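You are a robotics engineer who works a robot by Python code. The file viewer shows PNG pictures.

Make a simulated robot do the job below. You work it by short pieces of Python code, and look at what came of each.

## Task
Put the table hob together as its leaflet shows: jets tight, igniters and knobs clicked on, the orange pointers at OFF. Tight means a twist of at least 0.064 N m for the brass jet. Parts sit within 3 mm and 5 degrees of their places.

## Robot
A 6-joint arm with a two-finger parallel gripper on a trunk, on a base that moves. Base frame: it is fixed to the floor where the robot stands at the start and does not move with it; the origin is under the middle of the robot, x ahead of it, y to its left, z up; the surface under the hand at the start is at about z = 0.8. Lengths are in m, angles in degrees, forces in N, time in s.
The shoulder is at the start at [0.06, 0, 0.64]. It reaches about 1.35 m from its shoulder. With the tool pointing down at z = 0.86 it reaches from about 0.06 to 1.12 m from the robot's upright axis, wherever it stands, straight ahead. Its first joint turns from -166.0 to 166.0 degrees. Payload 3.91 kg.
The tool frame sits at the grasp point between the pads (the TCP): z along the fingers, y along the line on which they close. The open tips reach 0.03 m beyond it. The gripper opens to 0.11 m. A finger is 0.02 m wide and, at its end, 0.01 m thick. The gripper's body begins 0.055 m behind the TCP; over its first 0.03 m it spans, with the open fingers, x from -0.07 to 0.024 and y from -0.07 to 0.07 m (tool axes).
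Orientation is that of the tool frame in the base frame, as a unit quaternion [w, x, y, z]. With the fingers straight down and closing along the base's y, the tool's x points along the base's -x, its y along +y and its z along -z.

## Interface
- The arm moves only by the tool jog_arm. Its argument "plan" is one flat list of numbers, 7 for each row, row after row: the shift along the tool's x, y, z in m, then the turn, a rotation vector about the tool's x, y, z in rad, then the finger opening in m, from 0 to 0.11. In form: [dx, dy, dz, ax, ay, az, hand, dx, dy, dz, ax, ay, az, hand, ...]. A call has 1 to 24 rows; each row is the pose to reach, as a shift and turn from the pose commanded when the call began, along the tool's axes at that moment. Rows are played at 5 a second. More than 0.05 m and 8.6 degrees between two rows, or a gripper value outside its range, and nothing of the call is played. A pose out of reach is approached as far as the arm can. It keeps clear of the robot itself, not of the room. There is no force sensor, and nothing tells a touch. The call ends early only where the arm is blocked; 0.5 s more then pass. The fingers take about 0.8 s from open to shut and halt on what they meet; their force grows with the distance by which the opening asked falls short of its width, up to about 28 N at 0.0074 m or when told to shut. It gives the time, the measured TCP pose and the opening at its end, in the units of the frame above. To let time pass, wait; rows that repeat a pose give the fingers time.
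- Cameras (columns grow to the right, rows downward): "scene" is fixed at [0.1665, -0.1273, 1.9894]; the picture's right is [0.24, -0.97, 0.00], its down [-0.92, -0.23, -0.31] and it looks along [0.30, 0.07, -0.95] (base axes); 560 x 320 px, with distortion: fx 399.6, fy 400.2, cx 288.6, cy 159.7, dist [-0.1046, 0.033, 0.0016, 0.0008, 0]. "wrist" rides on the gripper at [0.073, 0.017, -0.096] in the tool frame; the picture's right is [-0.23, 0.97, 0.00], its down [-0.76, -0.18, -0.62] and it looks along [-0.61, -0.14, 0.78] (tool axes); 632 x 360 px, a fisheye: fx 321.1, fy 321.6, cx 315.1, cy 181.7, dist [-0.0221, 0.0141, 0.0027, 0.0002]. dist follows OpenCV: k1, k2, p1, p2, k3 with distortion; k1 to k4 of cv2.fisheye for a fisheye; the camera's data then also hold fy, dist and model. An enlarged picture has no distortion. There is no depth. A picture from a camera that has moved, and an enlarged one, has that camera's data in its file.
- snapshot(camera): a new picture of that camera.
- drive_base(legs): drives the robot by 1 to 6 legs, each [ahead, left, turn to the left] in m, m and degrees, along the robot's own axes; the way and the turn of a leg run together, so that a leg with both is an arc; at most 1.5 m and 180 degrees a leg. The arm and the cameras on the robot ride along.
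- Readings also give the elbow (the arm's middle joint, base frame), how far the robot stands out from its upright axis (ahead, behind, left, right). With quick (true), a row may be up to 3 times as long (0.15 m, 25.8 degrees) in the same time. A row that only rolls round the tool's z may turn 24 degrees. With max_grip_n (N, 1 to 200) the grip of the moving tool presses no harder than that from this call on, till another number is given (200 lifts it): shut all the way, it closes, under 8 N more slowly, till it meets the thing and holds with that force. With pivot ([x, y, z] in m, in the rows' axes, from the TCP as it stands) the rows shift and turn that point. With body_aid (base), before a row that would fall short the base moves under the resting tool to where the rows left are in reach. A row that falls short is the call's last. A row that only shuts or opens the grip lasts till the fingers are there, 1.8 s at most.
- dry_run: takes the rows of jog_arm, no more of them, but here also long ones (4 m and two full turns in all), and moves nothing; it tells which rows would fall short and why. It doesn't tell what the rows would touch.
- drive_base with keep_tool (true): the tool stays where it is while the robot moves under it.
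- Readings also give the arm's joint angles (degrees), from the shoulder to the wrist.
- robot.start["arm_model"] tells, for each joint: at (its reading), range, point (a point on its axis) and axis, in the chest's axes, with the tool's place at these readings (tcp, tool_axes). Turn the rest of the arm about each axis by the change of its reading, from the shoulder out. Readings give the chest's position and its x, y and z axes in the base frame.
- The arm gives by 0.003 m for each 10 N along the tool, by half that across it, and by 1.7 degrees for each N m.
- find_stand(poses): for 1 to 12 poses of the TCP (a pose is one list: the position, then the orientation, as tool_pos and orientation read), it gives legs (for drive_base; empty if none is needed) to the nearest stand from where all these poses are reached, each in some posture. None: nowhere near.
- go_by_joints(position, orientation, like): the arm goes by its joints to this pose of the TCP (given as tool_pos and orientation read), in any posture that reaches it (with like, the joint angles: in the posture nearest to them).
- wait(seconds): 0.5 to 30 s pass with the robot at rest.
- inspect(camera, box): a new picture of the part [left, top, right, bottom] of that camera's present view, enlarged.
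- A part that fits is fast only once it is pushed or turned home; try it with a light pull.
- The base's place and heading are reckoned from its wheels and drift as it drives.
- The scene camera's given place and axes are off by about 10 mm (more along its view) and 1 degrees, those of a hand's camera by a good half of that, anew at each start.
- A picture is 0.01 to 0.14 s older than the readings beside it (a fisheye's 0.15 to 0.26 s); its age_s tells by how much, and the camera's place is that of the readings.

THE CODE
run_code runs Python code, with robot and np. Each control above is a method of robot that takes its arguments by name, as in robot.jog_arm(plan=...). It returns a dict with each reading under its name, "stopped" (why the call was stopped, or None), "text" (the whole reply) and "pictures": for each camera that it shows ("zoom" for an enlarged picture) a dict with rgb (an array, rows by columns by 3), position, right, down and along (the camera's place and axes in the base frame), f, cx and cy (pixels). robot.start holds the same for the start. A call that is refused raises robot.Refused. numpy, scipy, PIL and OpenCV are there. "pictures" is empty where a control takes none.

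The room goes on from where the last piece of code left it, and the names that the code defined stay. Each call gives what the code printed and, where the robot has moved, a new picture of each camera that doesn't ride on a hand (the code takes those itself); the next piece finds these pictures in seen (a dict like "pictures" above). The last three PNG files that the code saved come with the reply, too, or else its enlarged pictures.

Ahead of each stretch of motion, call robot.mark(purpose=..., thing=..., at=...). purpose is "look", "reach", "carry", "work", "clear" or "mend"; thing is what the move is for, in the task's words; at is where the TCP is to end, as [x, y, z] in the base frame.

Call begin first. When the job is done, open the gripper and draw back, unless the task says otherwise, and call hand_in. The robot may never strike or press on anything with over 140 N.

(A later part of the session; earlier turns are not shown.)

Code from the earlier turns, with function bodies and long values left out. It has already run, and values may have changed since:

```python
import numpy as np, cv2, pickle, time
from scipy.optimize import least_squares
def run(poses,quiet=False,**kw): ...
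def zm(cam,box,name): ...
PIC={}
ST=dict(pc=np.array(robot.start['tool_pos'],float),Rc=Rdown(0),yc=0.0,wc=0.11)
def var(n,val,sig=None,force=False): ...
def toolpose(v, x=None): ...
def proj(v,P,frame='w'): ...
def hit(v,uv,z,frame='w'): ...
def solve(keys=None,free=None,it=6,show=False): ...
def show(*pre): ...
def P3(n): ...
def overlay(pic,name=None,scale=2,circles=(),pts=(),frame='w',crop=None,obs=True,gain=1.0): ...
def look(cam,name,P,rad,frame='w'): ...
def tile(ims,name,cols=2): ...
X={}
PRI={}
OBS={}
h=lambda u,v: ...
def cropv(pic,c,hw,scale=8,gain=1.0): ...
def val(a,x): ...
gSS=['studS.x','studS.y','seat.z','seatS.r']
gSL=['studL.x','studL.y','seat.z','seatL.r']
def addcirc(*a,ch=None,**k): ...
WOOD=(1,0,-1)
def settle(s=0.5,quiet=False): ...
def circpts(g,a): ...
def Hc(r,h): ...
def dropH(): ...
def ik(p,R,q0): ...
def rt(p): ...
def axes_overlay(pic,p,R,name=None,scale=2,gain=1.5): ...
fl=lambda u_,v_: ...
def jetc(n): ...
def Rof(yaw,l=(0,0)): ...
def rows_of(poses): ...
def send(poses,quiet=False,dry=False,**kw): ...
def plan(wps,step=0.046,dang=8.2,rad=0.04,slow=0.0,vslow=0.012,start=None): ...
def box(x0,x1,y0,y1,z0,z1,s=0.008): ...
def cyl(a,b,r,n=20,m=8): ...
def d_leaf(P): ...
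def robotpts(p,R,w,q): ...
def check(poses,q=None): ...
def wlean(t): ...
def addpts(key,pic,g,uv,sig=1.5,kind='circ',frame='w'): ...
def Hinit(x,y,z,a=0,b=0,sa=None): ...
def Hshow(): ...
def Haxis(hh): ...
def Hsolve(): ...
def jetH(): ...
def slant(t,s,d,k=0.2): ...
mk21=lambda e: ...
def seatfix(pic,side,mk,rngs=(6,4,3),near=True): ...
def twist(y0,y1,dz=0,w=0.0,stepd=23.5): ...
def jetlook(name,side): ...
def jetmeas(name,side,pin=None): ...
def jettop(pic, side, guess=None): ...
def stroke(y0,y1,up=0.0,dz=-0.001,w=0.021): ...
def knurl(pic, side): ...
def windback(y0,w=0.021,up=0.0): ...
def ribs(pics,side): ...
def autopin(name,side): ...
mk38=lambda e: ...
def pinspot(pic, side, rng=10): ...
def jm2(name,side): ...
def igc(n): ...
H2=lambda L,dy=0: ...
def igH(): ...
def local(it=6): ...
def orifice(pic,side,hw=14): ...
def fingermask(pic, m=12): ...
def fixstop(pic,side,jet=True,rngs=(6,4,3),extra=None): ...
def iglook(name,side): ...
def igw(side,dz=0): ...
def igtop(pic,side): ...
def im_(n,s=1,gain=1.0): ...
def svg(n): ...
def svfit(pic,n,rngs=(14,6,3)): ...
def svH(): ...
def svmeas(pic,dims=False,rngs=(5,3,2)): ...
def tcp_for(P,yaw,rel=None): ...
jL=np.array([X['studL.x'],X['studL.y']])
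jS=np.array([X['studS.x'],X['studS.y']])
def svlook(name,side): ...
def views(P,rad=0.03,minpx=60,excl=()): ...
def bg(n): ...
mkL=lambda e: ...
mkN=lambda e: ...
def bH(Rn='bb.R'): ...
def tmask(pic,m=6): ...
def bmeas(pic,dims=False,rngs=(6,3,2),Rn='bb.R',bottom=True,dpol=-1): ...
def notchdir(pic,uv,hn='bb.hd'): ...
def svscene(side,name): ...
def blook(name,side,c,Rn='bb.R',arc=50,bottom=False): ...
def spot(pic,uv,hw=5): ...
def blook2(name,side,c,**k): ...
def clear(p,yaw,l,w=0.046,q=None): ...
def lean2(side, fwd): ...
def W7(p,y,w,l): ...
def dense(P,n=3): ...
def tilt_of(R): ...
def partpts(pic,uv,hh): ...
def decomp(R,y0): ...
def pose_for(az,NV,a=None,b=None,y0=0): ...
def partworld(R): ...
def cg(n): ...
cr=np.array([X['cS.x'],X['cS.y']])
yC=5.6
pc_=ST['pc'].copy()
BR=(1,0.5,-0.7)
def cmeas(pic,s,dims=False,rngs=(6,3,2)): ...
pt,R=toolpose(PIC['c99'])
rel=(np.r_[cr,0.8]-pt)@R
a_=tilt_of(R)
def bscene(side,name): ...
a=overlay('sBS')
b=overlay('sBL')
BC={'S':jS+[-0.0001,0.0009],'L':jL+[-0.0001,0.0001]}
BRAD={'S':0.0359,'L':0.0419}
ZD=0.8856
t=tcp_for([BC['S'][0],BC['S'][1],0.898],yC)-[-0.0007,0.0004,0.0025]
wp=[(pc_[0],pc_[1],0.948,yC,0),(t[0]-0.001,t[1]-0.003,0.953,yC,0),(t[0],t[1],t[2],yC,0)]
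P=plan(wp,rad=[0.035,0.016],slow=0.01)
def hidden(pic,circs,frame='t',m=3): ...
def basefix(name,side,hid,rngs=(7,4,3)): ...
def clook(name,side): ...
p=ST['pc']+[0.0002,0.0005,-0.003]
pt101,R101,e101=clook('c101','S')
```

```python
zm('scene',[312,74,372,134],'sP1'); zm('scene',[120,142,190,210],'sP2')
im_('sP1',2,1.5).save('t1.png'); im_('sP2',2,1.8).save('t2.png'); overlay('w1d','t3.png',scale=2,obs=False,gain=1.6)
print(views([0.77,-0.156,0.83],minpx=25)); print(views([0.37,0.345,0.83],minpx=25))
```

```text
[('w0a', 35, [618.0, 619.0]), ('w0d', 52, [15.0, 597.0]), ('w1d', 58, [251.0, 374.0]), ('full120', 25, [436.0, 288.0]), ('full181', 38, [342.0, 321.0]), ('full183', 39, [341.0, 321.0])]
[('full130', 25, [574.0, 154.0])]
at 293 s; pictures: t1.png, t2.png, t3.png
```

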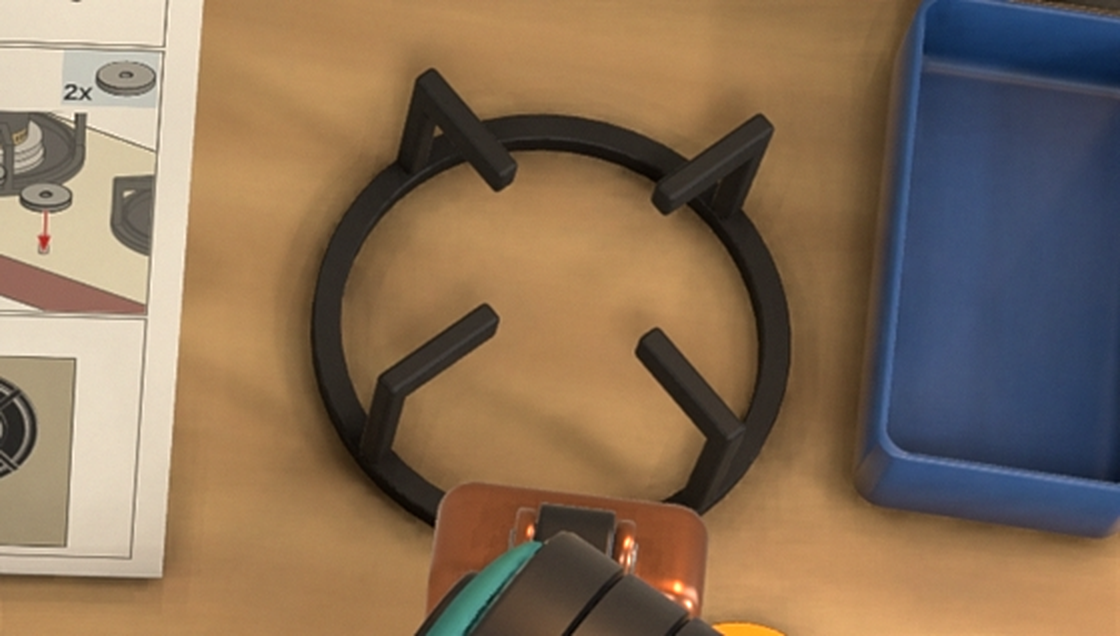

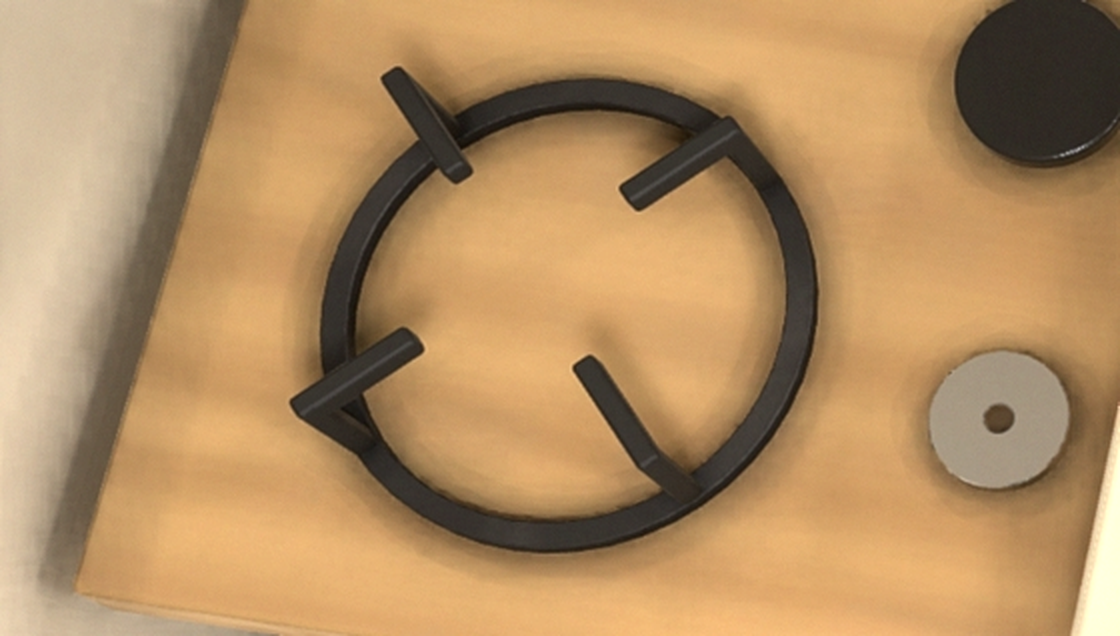

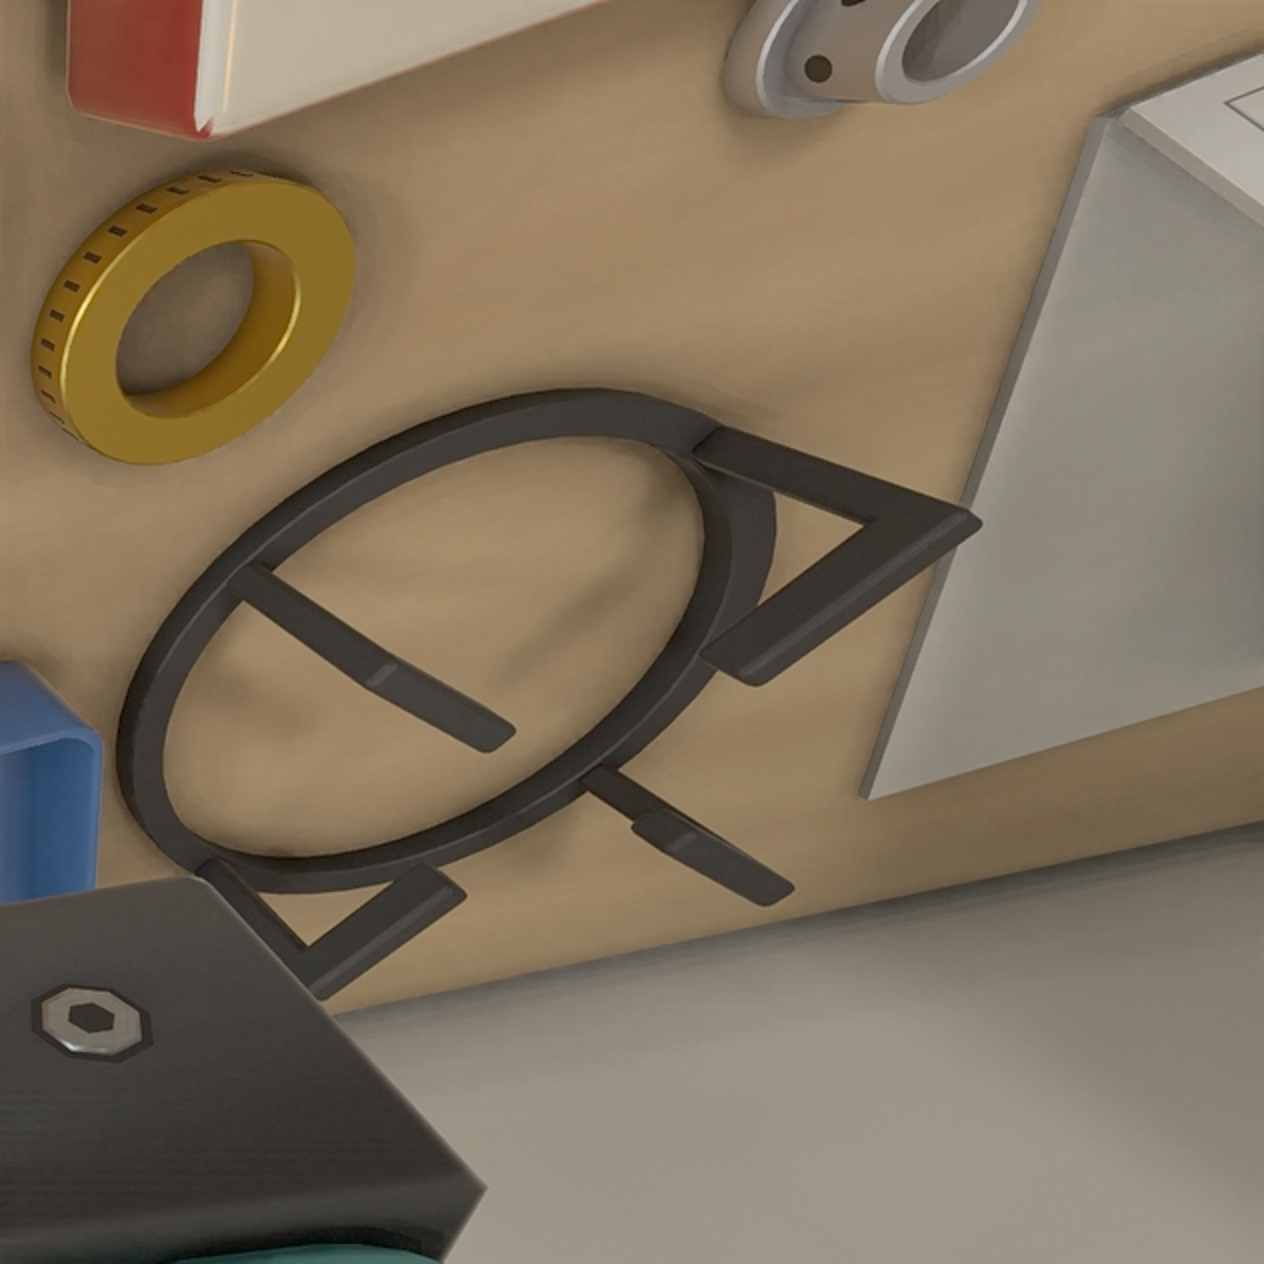

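```python
obsS={'sP1':{0:((430,74),(508,176)),3:((766,120),(662,198)),1:((390,383),(491,311)),2:((733,436),(647,337))},
      'w1d':{2:((381,675),(500,742)),1:((972,518),(765,676)),0:((784,896),(683,843)),3:((318,990),(457,895))}}
def prong(c,th,k,r,z): a=np.radians(th+90*k); return np.array([c[0]+r*np.cos(a),c[1]+r*np.sin(a),z])
def fS(x):
    r=[]
    for pic,d in obsS.items():
        for k,(o_,i_) in d.items():
            r+=list(proj(PIC[pic],prong(x[:2],x[2],k,x[3],x[5]))[0]-h(*o_))+list(proj(PIC[pic],prong(x[:2],x[2],k,x[4],x[5]))[0]-h(*i_))
    return np.array(r)
s=least_squares(fS,[0.77,-0.156,45,0.072,0.03,0.86],x_scale=[1e-3,1e-3,1,1e-3,1e-3,1e-3]); print(s.x.round(4),np.abs(s.fun).max()); SUP_S=s.x
obsL={0:((391,73),(452,176)),3:((733,124),(627,194)),1:((297,407),(414,336)),2:((648,459),(583,362))}
def fL(x):
    r=[]
    for k,(o_,i_) in obsL.items():
        r+=list(proj(PIC['sP2'],prong(x[:2],x[2],k,x[3],SUP_S[5]))[0]-h(*o_))+list(proj(PIC['sP2'],prong(x[:2],x[2],k,x[4],SUP_S[5]))[0]-h(*i_))
    return np.array(r)
s=least_squares(fL,[0.37,0.345,45,0.078,0.035],x_scale=[1e-3,1e-3,1,1e-3,1e-3]); print(s.x.round(4),np.abs(s.fun).max()); SUP_L=s.x
for n,v_ in (('pS.x',SUP_S[0]),('pS.y',SUP_S[1]),('pL.x',SUP_L[0]),('pL.y',SUP_L[1]),('pS.ro',0.074),('pS.ri',0.065),('pL.ro',0.080),('pL.ri',0.071),('p.z',0.806)): var(n,v_,force=True)
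def pg_(n): return [[n+'.x',n+'.y','p.z',n+'.ro'],[n+'.x',n+'.y',0.8,n+'.ro'],[n+'.x',n+'.y','p.z',n+'.ri'],[n+'.x',n+'.y',0.8,n+'.ri']]
for rng in (8,4,3,2):
    ks=[]
    for n,pic in (('pS','sP1'),('pS','w1d'),('pL','sP2')):
        g=pg_(n); ks+=[addcirc(n+'a',pic,g[0],rng,pol=1,arc=('far',80),ch=WOOD,thr=15),addcirc(n+'b',pic,g[1],rng,pol=1,arc=('near',80),ch=WOOD,thr=15),addcirc(n+'c',pic,g[2],rng,pol=-1,arc=('near',80),ch=WOOD,thr=15),addcirc(n+'d',pic,g[3],rng,pol=-1,arc=('far',80),ch=WOOD,thr=15)]
    solve(keys=ks,free=lambda n:n[:3] in('pS.','pL.') or n=='p.z')
show('pS.','pL.','p.z')
overlay('sP1','t1.png',gain=1.5); overlay('sP2','t2.png',gain=1.5)
```

```text
[ 7.61300e-01 -1.60500e-01  5.13685e+01  7.24000e-02  3.36000e-02
  8.60900e-01] 4.215278551095139
[3.85200e-01 3.38500e-01 5.13059e+01 7.84000e-02 3.85000e-02] 2.679576022163104
Traceback (most recent call last):
  File "code167", line 24, in <module>
    solve(keys=ks,free=lambda n:n[:3] in('pS.','pL.') or n=='p.z')
    ~~~~~^^^^^^^^^^^^^^^^^^^^^^^^^^^^^^^^^^^^^^^^^^^^^^^^^^^^^^^^^
ValueError: zero-size array to reduction operation maximum which has no identity
at 293 s; pictures: none, as the robot has not moved
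```

```python
for rng in (8,4,3,2):
    ks=[]
    for n,pic in (('pS','sP1'),('pS','w1d'),('pL','sP2')):
        g=pg_(n); ks+=[addcirc(n+'a',pic,g[0],rng,pol=1,arc=('far',80),ch=(1,0,0),thr=10),addcirc(n+'b',pic,g[1],rng,pol=1,arc=('near',80),ch=(1,0,0),thr=10),addcirc(n+'c',pic,g[2],rng,pol=-1,arc=('near',80),ch=(1,0,0),thr=10),addcirc(n+'d',pic,g[3],rng,pol=-1,arc=('far',80),ch=(1,0,0),thr=10)]
    solve(keys=ks,free=lambda n:n[:3] in('pS.','pL.') or n=='p.z')
show('pS.','pL.','p.z')
overlay('sP1','t1.png',gain=1.5); overlay('sP2','t2.png',gain=1.5)
```

```text
pS. x=0.7620(0.1) y=-0.1603(0.1) ro=0.0740(0.1) ri=0.0650(0.1)
pL. x=0.3854(0.1) y=0.3395(0.1) ro=0.0800(0.1) ri=0.0710(0.1)
p.z =0.8073(0.2)
at 293 s; pictures: t1.png, t2.png
```

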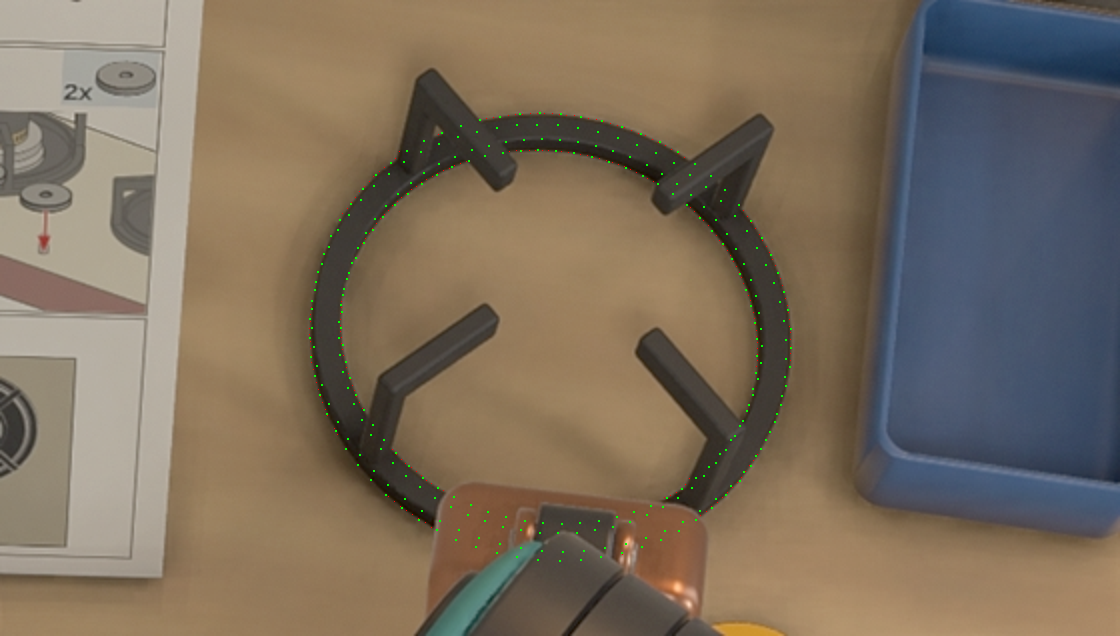

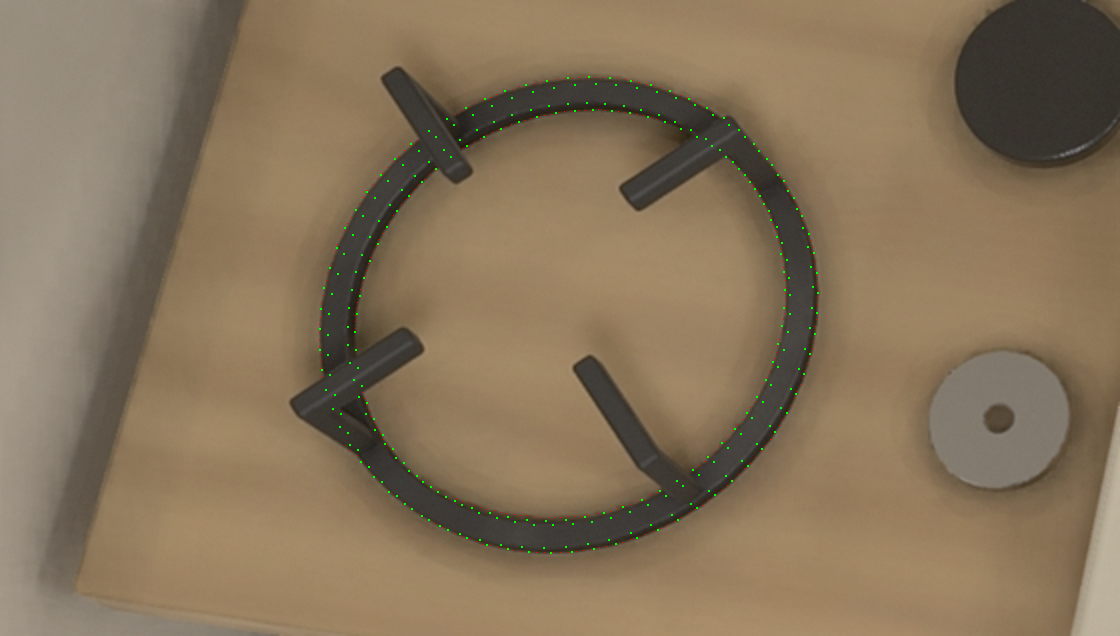

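```python
p=ST['pc'].copy(); cr=np.array([X['cL.x'],X['cL.y']])
robot.mark(purpose='clear',thing='small brass crown',at=[float(p[0]),float(p[1]),0.95])
send([(p,yC,0.058)])
robot.mark(purpose='reach',thing='large brass crown',at=[float(cr[0]),float(cr[1]),0.834])
wp=[(p[0],p[1],0.957,yC,0.06),(cr[0]-0.004,cr[1]+0.002,0.945,yC,0.072),(cr[0]+0.0008,cr[1]-0.0008,0.868,yC,0.072),(cr[0]+0.0008,cr[1]-0.001,0.8315,yC,0.072)]
P=plan(wp,rad=[0.02,0.04,0.01],slow=0.02); print([(q[0].round(3).tolist()) for q in P]); check(P); run(P); settle()
look('wrist','c103',[cr[0],cr[1],0.808],0.042)
pt,R=toolpose(PIC['c103']); rel=(np.r_[cr,0.8]-pt)@R; print(rel)
dropH(); a_=tilt_of(R); Hinit(rel[0],rel[1],rel[2],a_[0],a_[1],sa=0.3); cmeas('c103','l',rngs=(8,4,3,2))
overlay('c103','t1.png',scale=1)
```

```text
t 294.0 p [ 0.499  -0.1756  0.9186] yaw 5.4 w 0.0585 err mm [-0.9 -0.5  3.4] deg [ 0.1   0.23 -0.21] j [21.8, -11.0, 0.0, 117.0, 0.0, 74.2, -27.3] 
[[0.5, -0.175, 0.935], [0.525, -0.186, 0.955], [0.566, -0.204, 0.952], [0.607, -0.222, 0.948], [0.643, -0.238, 0.93], [0.65, -0.242, 0.886], [0.651, -0.243, 0.855], [0.651, -0.243, 0.843], [0.651, -0.243, 0.832]]
9 rows {'wall': (0.4677, 'fore', 0), 'back': (0.1572, 'copper', 7), 'leaf': (0.1251, 'fing', 8)} j7 -28..-27 end [ 22.3   7.4 107.2  -0.   65.4 -27.9]
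t 296.6 p [ 0.6503 -0.2436  0.836 ] yaw 5.4 w 0.0715 err mm [-1.1 -0.7  4.5] deg [ 0.22  0.24 -0.21] j [22.4, 6.8, 0.0, 107.1, 0.1, 66.2, -28.0] 
t 297.1 p [ 0.6505 -0.2434  0.8361] yaw 5.4 w 0.0715 err mm [-0.9 -0.5  4.6] deg [ 0.22  0.24 -0.21] j [22.4, 6.8, 0.0, 107.1, 0.1, 66.2, -28.0] 
[-0.00046084  0.00090043  0.03607614]
H [-0.8   0.6  36.31] +- [0.09 0.05 0.14] tilt [ 0.4 -0.4] +- [0.2 0.1]
at 297 s; pictures: scene, t1.png
```

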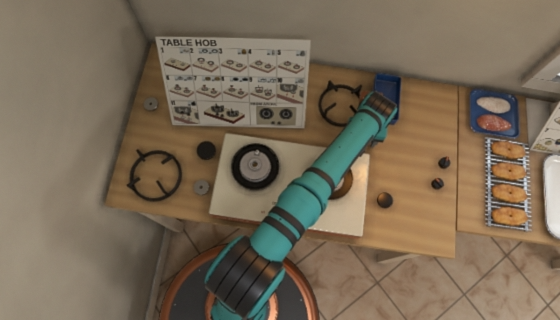

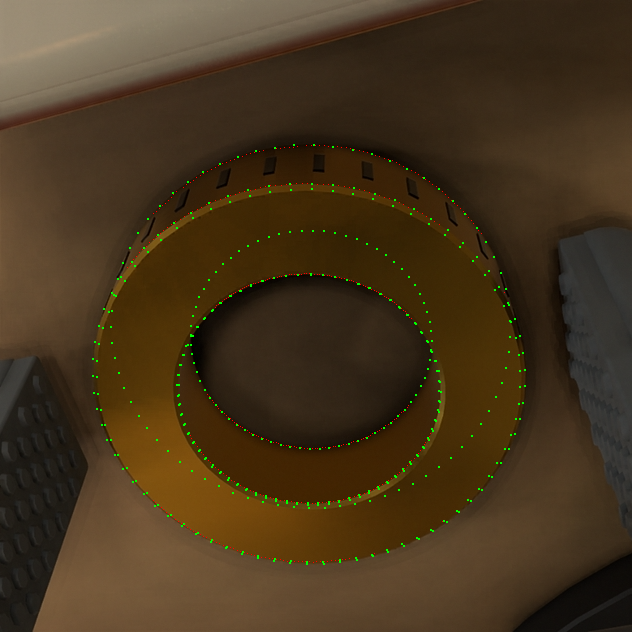

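```python
pc_=ST['pc'].copy()
send([(pc_,yC,0)]); settle()
look('wrist','c104',[0,0,0.028],0.042,frame='t')
for k in [k for k in OBS if k.startswith('H')]: OBS.pop(k)
X['H.y']=0.0; cmeas('c104','l',rngs=(8,4,3,2)); overlay('c104','t1.png',scale=1)
REL=Haxis(0)
t=tcp_for([BC['L'][0],BC['L'][1],0.8985],yC)-[-0.0009,0.0,0.0025]
robot.mark(purpose='carry',thing='large brass crown',at=[float(t[0]),float(t[1]),0.921])
wp=[(pc_[0],pc_[1],0.952,yC,0),(t[0]+0.001,t[1]-0.002,0.957,yC,0),(t[0],t[1],t[2],yC,0)]
P=plan(wp,rad=[0.03,0.016],slow=0.01); print([(q[0].round(3).tolist()) for q in P]); check(P)
if abs(ST['w']-0.057)<0.002:
    run(P); settle(); pt105,R105,e105=clook('c105','L')
```

```text
t 298.3 p [ 0.6506 -0.2432  0.8362] yaw 5.4 w 0.0563 err mm [-0.8 -0.3  4.7] deg [-0.13  0.34 -0.21] j [22.2, 6.7, 0.0, 107.1, -0.3, 66.1, -27.7] 
t 298.8 p [ 0.6507 -0.2431  0.8362] yaw 5.4 w 0.0563 err mm [-0.7 -0.2  4.7] deg [-0.13  0.34 -0.21] j [22.2, 6.7, 0.0, 107.1, -0.3, 66.1, -27.7] 
H [-7.300e-01  1.000e-02  3.619e+01] +- [0.09 0.05 0.14] tilt [ 0.3 -0.4] +- [0.2 0.1]
[[0.651, -0.243, 0.851], [0.651, -0.243, 0.894], [0.65, -0.24, 0.938], [0.629, -0.206, 0.953], [0.605, -0.168, 0.953], [0.581, -0.13, 0.954], [0.557, -0.091, 0.955], [0.533, -0.053, 0.955], [0.509, -0.015, 0.956], [0.485, 0.023, 0.957], [0.474, 0.041, 0.944], [0.473, 0.042, 0.932]]
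12 rows {'wall': (0.3997, 'body', 11), 'back': (0.1572, 'copper', 0), 'leaf': (0.075, 'copper', 5)} j7 -28..0 end [ -5.9 -16.8 120.5  -0.   76.3   0.3]
t 301.9 p [0.4699 0.0431 0.9373] yaw 5.6 w 0.0563 err mm [-3.6  0.7  5.1] deg [-0.01  0.23  0.02] j [-6.1, -17.1, 0.0, 120.0, 0.1, 77.3, 0.5] 
t 302.4 p [0.47   0.043  0.9372] yaw 5.6 w 0.0563 err mm [-3.5  0.6  5. ] deg [-0.01  0.23  0.02] j [-6.0, -17.1, 0.0, 120.0, 0.1, 77.3, 0.5] 
H [-0.54  0.07 35.88] +- [0.08 0.06 0.14] tilt [ 0.2 -0.5] +- [0.2 0.2]
c105 tcp [0.4727 0.0434 0.9368] true-cmd [-0.8  1.   4.6] part - place [-0.24  1.14 15.27]
at 302 s; pictures: scene, t1.png, c105.png
```

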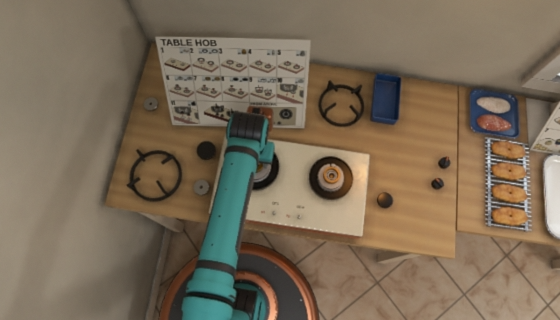

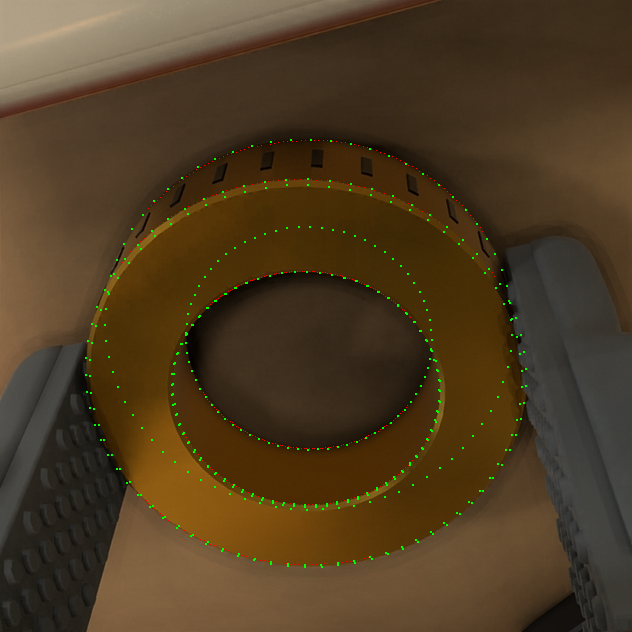

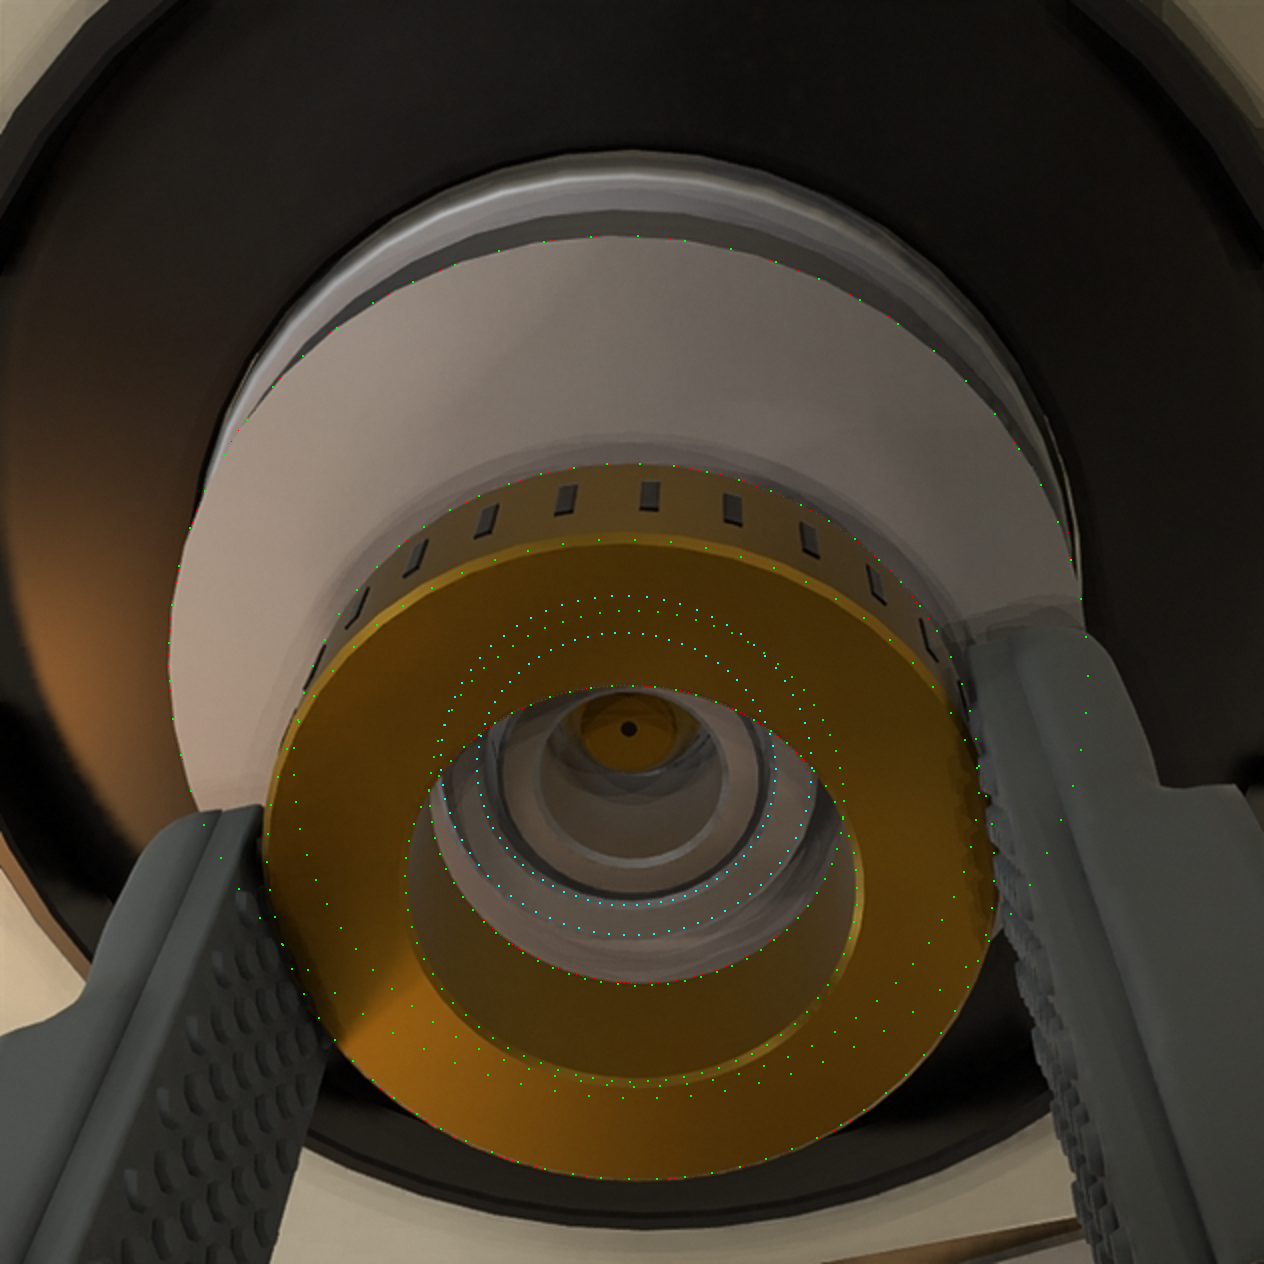

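```python
p=ST['pc']+[-0.0003,-0.0009,-0.0035]
send([(p,yC,0)]); settle()
pt106,R106,e106=clook('c106','L')
if np.linalg.norm(e106[:2])<0.0007:
    Z=lambda z:np.r_[p[:2]-[0.0005,0],z]; z0=p[2]; d=e106[2]+0.0006
    send([(Z(z0-0.003),yC,0),(Z(z0-0.007),yC,0),(Z(z0-d),yC,0)]); settle()
    pt107,R107,e107=clook('c107','L')
```

```text
t 303.0 p [0.4734 0.043  0.934 ] yaw 5.6 w 0.0563 err mm [0.2 1.5 5.3] deg [-0.01  0.23  0.02] j [-5.9, -17.1, 0.0, 120.3, 0.1, 76.9, 0.3] 
t 303.5 p [0.4734 0.0429 0.9339] yaw 5.6 w 0.0563 err mm [0.2 1.4 5.2] deg [-0.01  0.23  0.02] j [-5.9, -17.1, 0.0, 120.4, 0.0, 76.9, 0.3] 
H [-0.55  0.1  35.82] +- [0.09 0.06 0.14] tilt [ 0.2 -0.6] +- [0.2 0.2]
c106 tcp [0.4728 0.0423 0.9333] true-cmd [-0.4  0.8  4.6] part - place [-0.03  0.   11.88]
t 304.4 p [0.4723 0.0423 0.9227] yaw 5.6 w 0.0563 err mm [-0.4  0.8  6.5] deg [-0.01  0.11  0.02] j [-5.8, -16.8, 0.0, 121.4, 0.1, 75.6, 0.3] 
t 304.9 p [0.4723 0.0423 0.9227] yaw 5.6 w 0.0561 err mm [-0.4  0.8  6.5] deg [-0.13  0.22  0.02] j [-5.8, -16.8, 0.0, 121.4, 0.0, 75.7, 0.3] 
H [-8.000e-01  3.000e-02  3.613e+01] +- [0.09 0.06 0.15] tilt [ 0.3 -1. ] +- [0.2 0.2]
c107 tcp [0.4734 0.0421 0.9219] true-cmd [0.7 0.6 5.7] part - place [ 0.71 -0.24  0.2 ]
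at 305 s; pictures: scene, c106.png, c107.png
```

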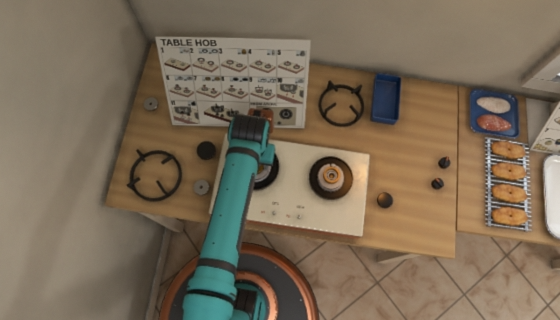

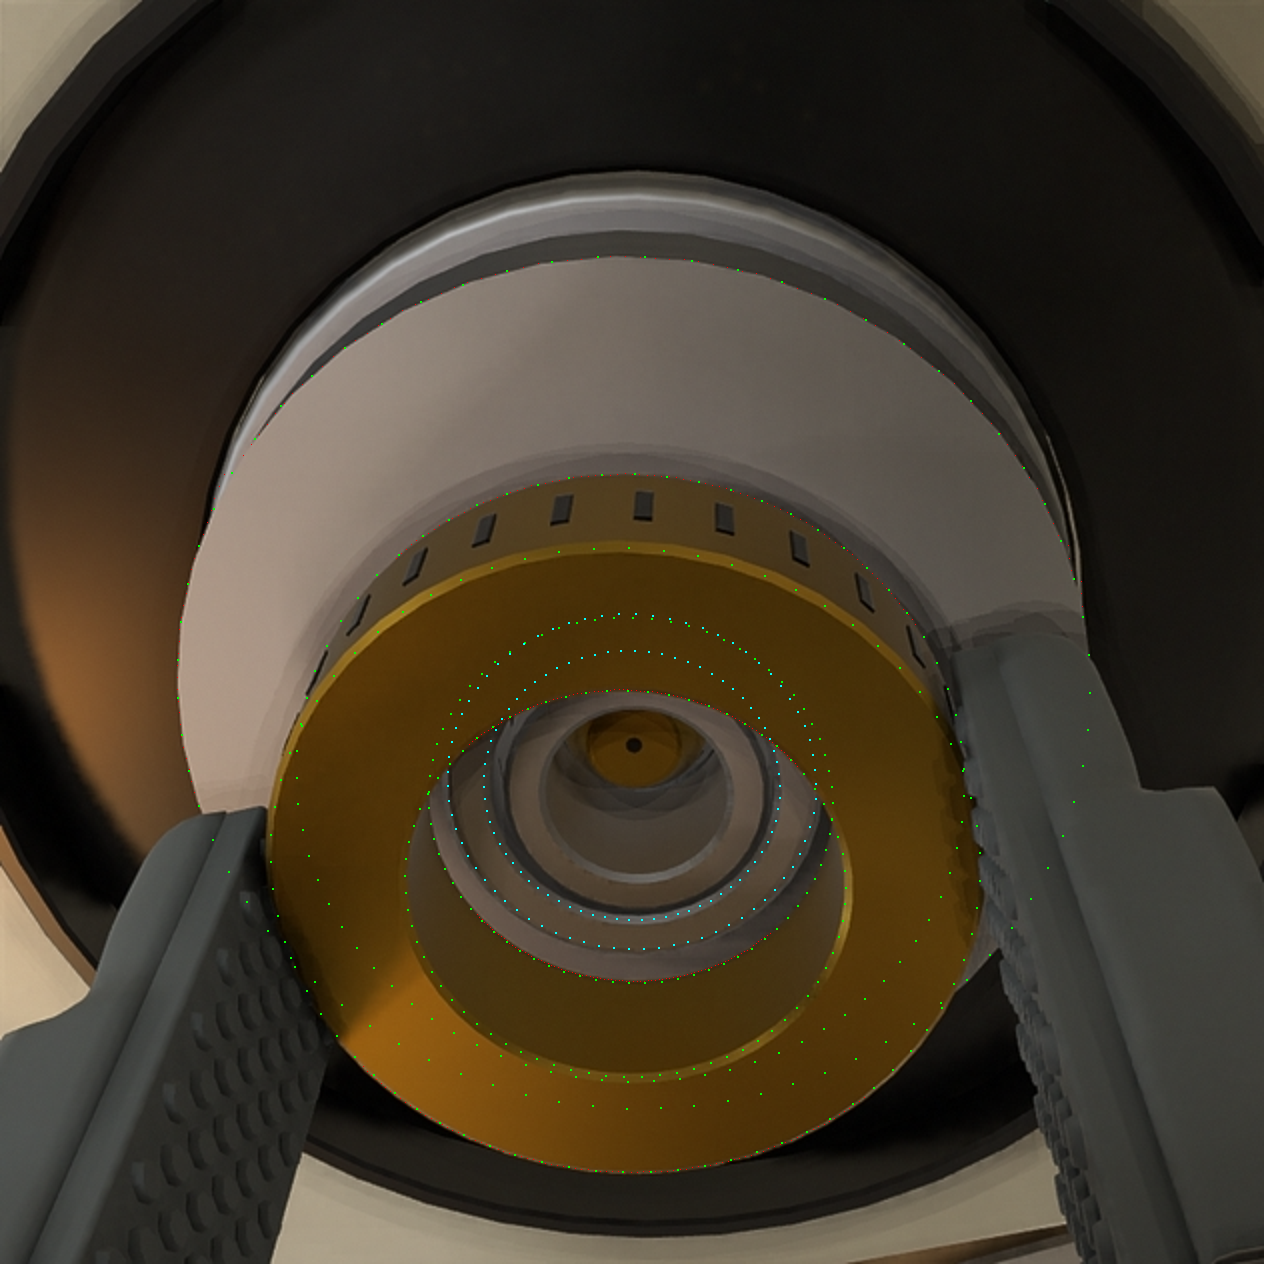

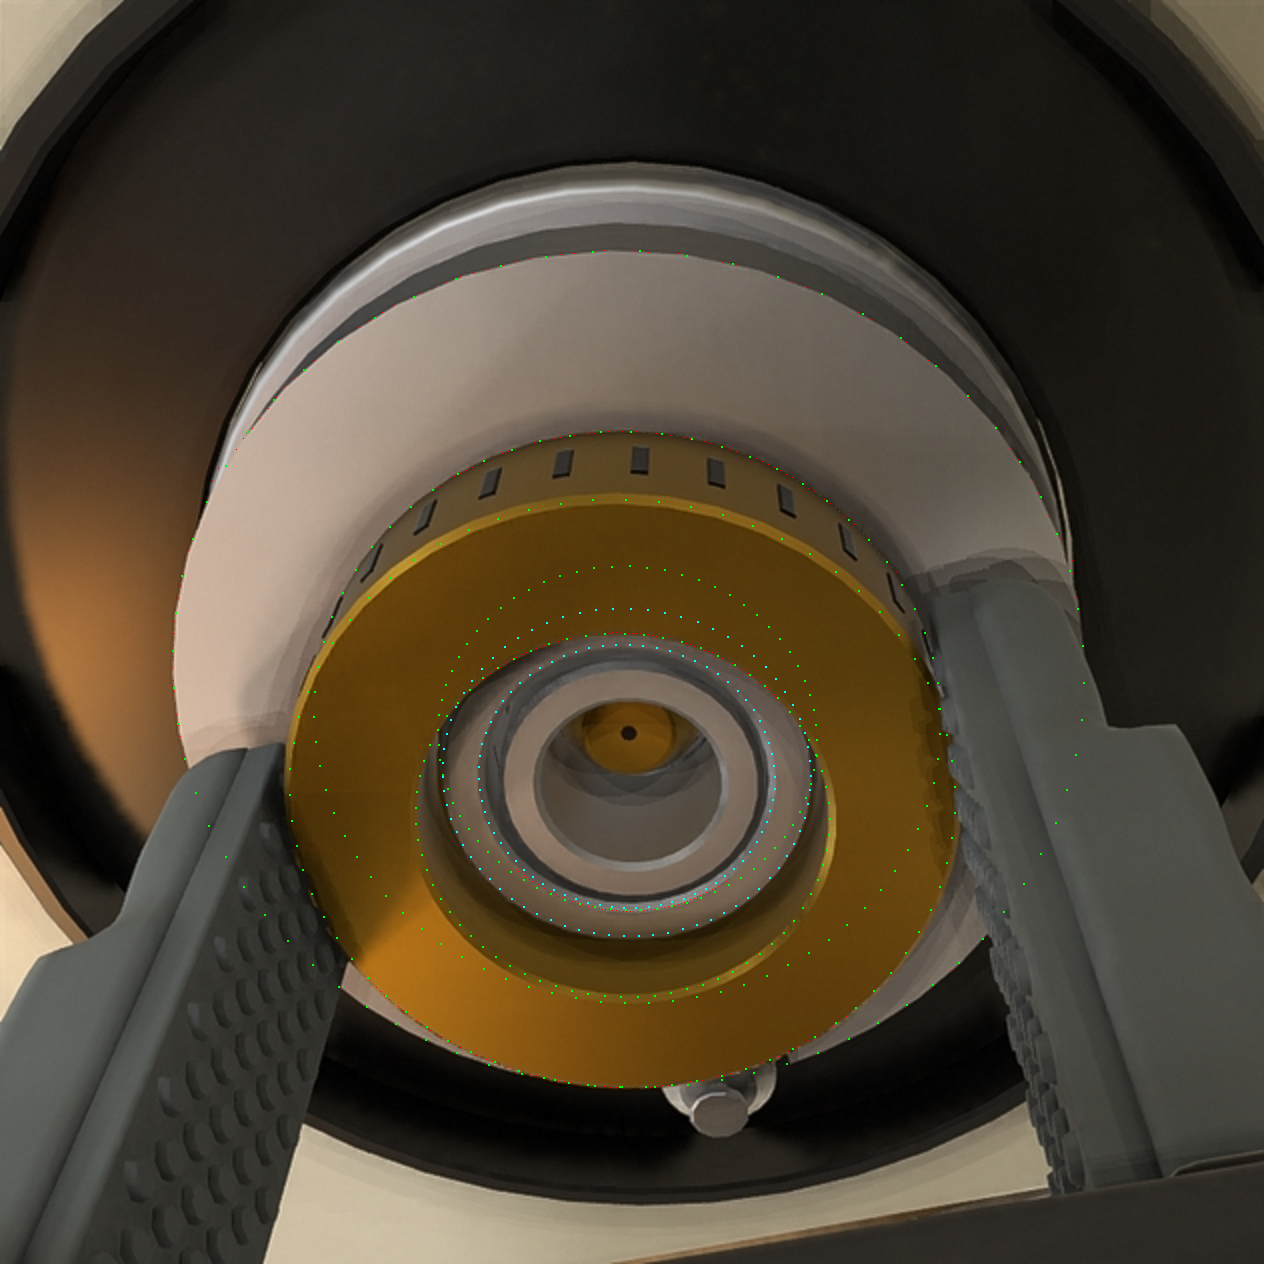

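```python
zm('scene',[370,185,400,215],'sK1'); zm('scene',[190,134,222,166],'sK2')
look('wrist','k107',[0.5016,0.2128,0.81],0.04)
X['k.z']=0.812
def kg(n): return [n+'.x',n+'.y','k.z',n+'.R']
for rng in (12,6,3,2):
    ks=[addcirc('kLt',pic,kg('kL'),rng,pol=1,arc=('far',85),ch=(1,0,0),thr=8) for pic in ('w7c','sK2')]+[addcirc('kSt',pic,kg('kS'),rng,pol=1,arc=('far',85),ch=(1,0,0),thr=8) for pic in ('sK1','w0a')]
    solve(keys=ks,free=lambda n:n[:3] in('kS.','kL.') or n=='k.z')
show('kL.','kS.','k.z')
lo=lambda n:[[n+'.x',n+'.y',X['k.z']-0.006,n+'.R']]
tile([overlay('w7c',scale=2,gain=2.2,circles=lo('kL'))],'t1.png'); tile([overlay('sK2',gain=2.0,circles=lo('kL')),overlay('sK1',gain=1.5,circles=lo('kS'))],'t2.png',cols=1)
cropv('w0a',(115,305),70,9,1.6).save('t3.png')
```

```text
kL. x=0.5008(0.1) y=0.2119(0.1) R=0.0295(0.1)
kS. x=0.4880(0.1) y=-0.3545(0.1) R=0.0238(0.1)
k.z =0.8129(0.2)
at 305 s; pictures: t1.png, t2.png, t3.png
```

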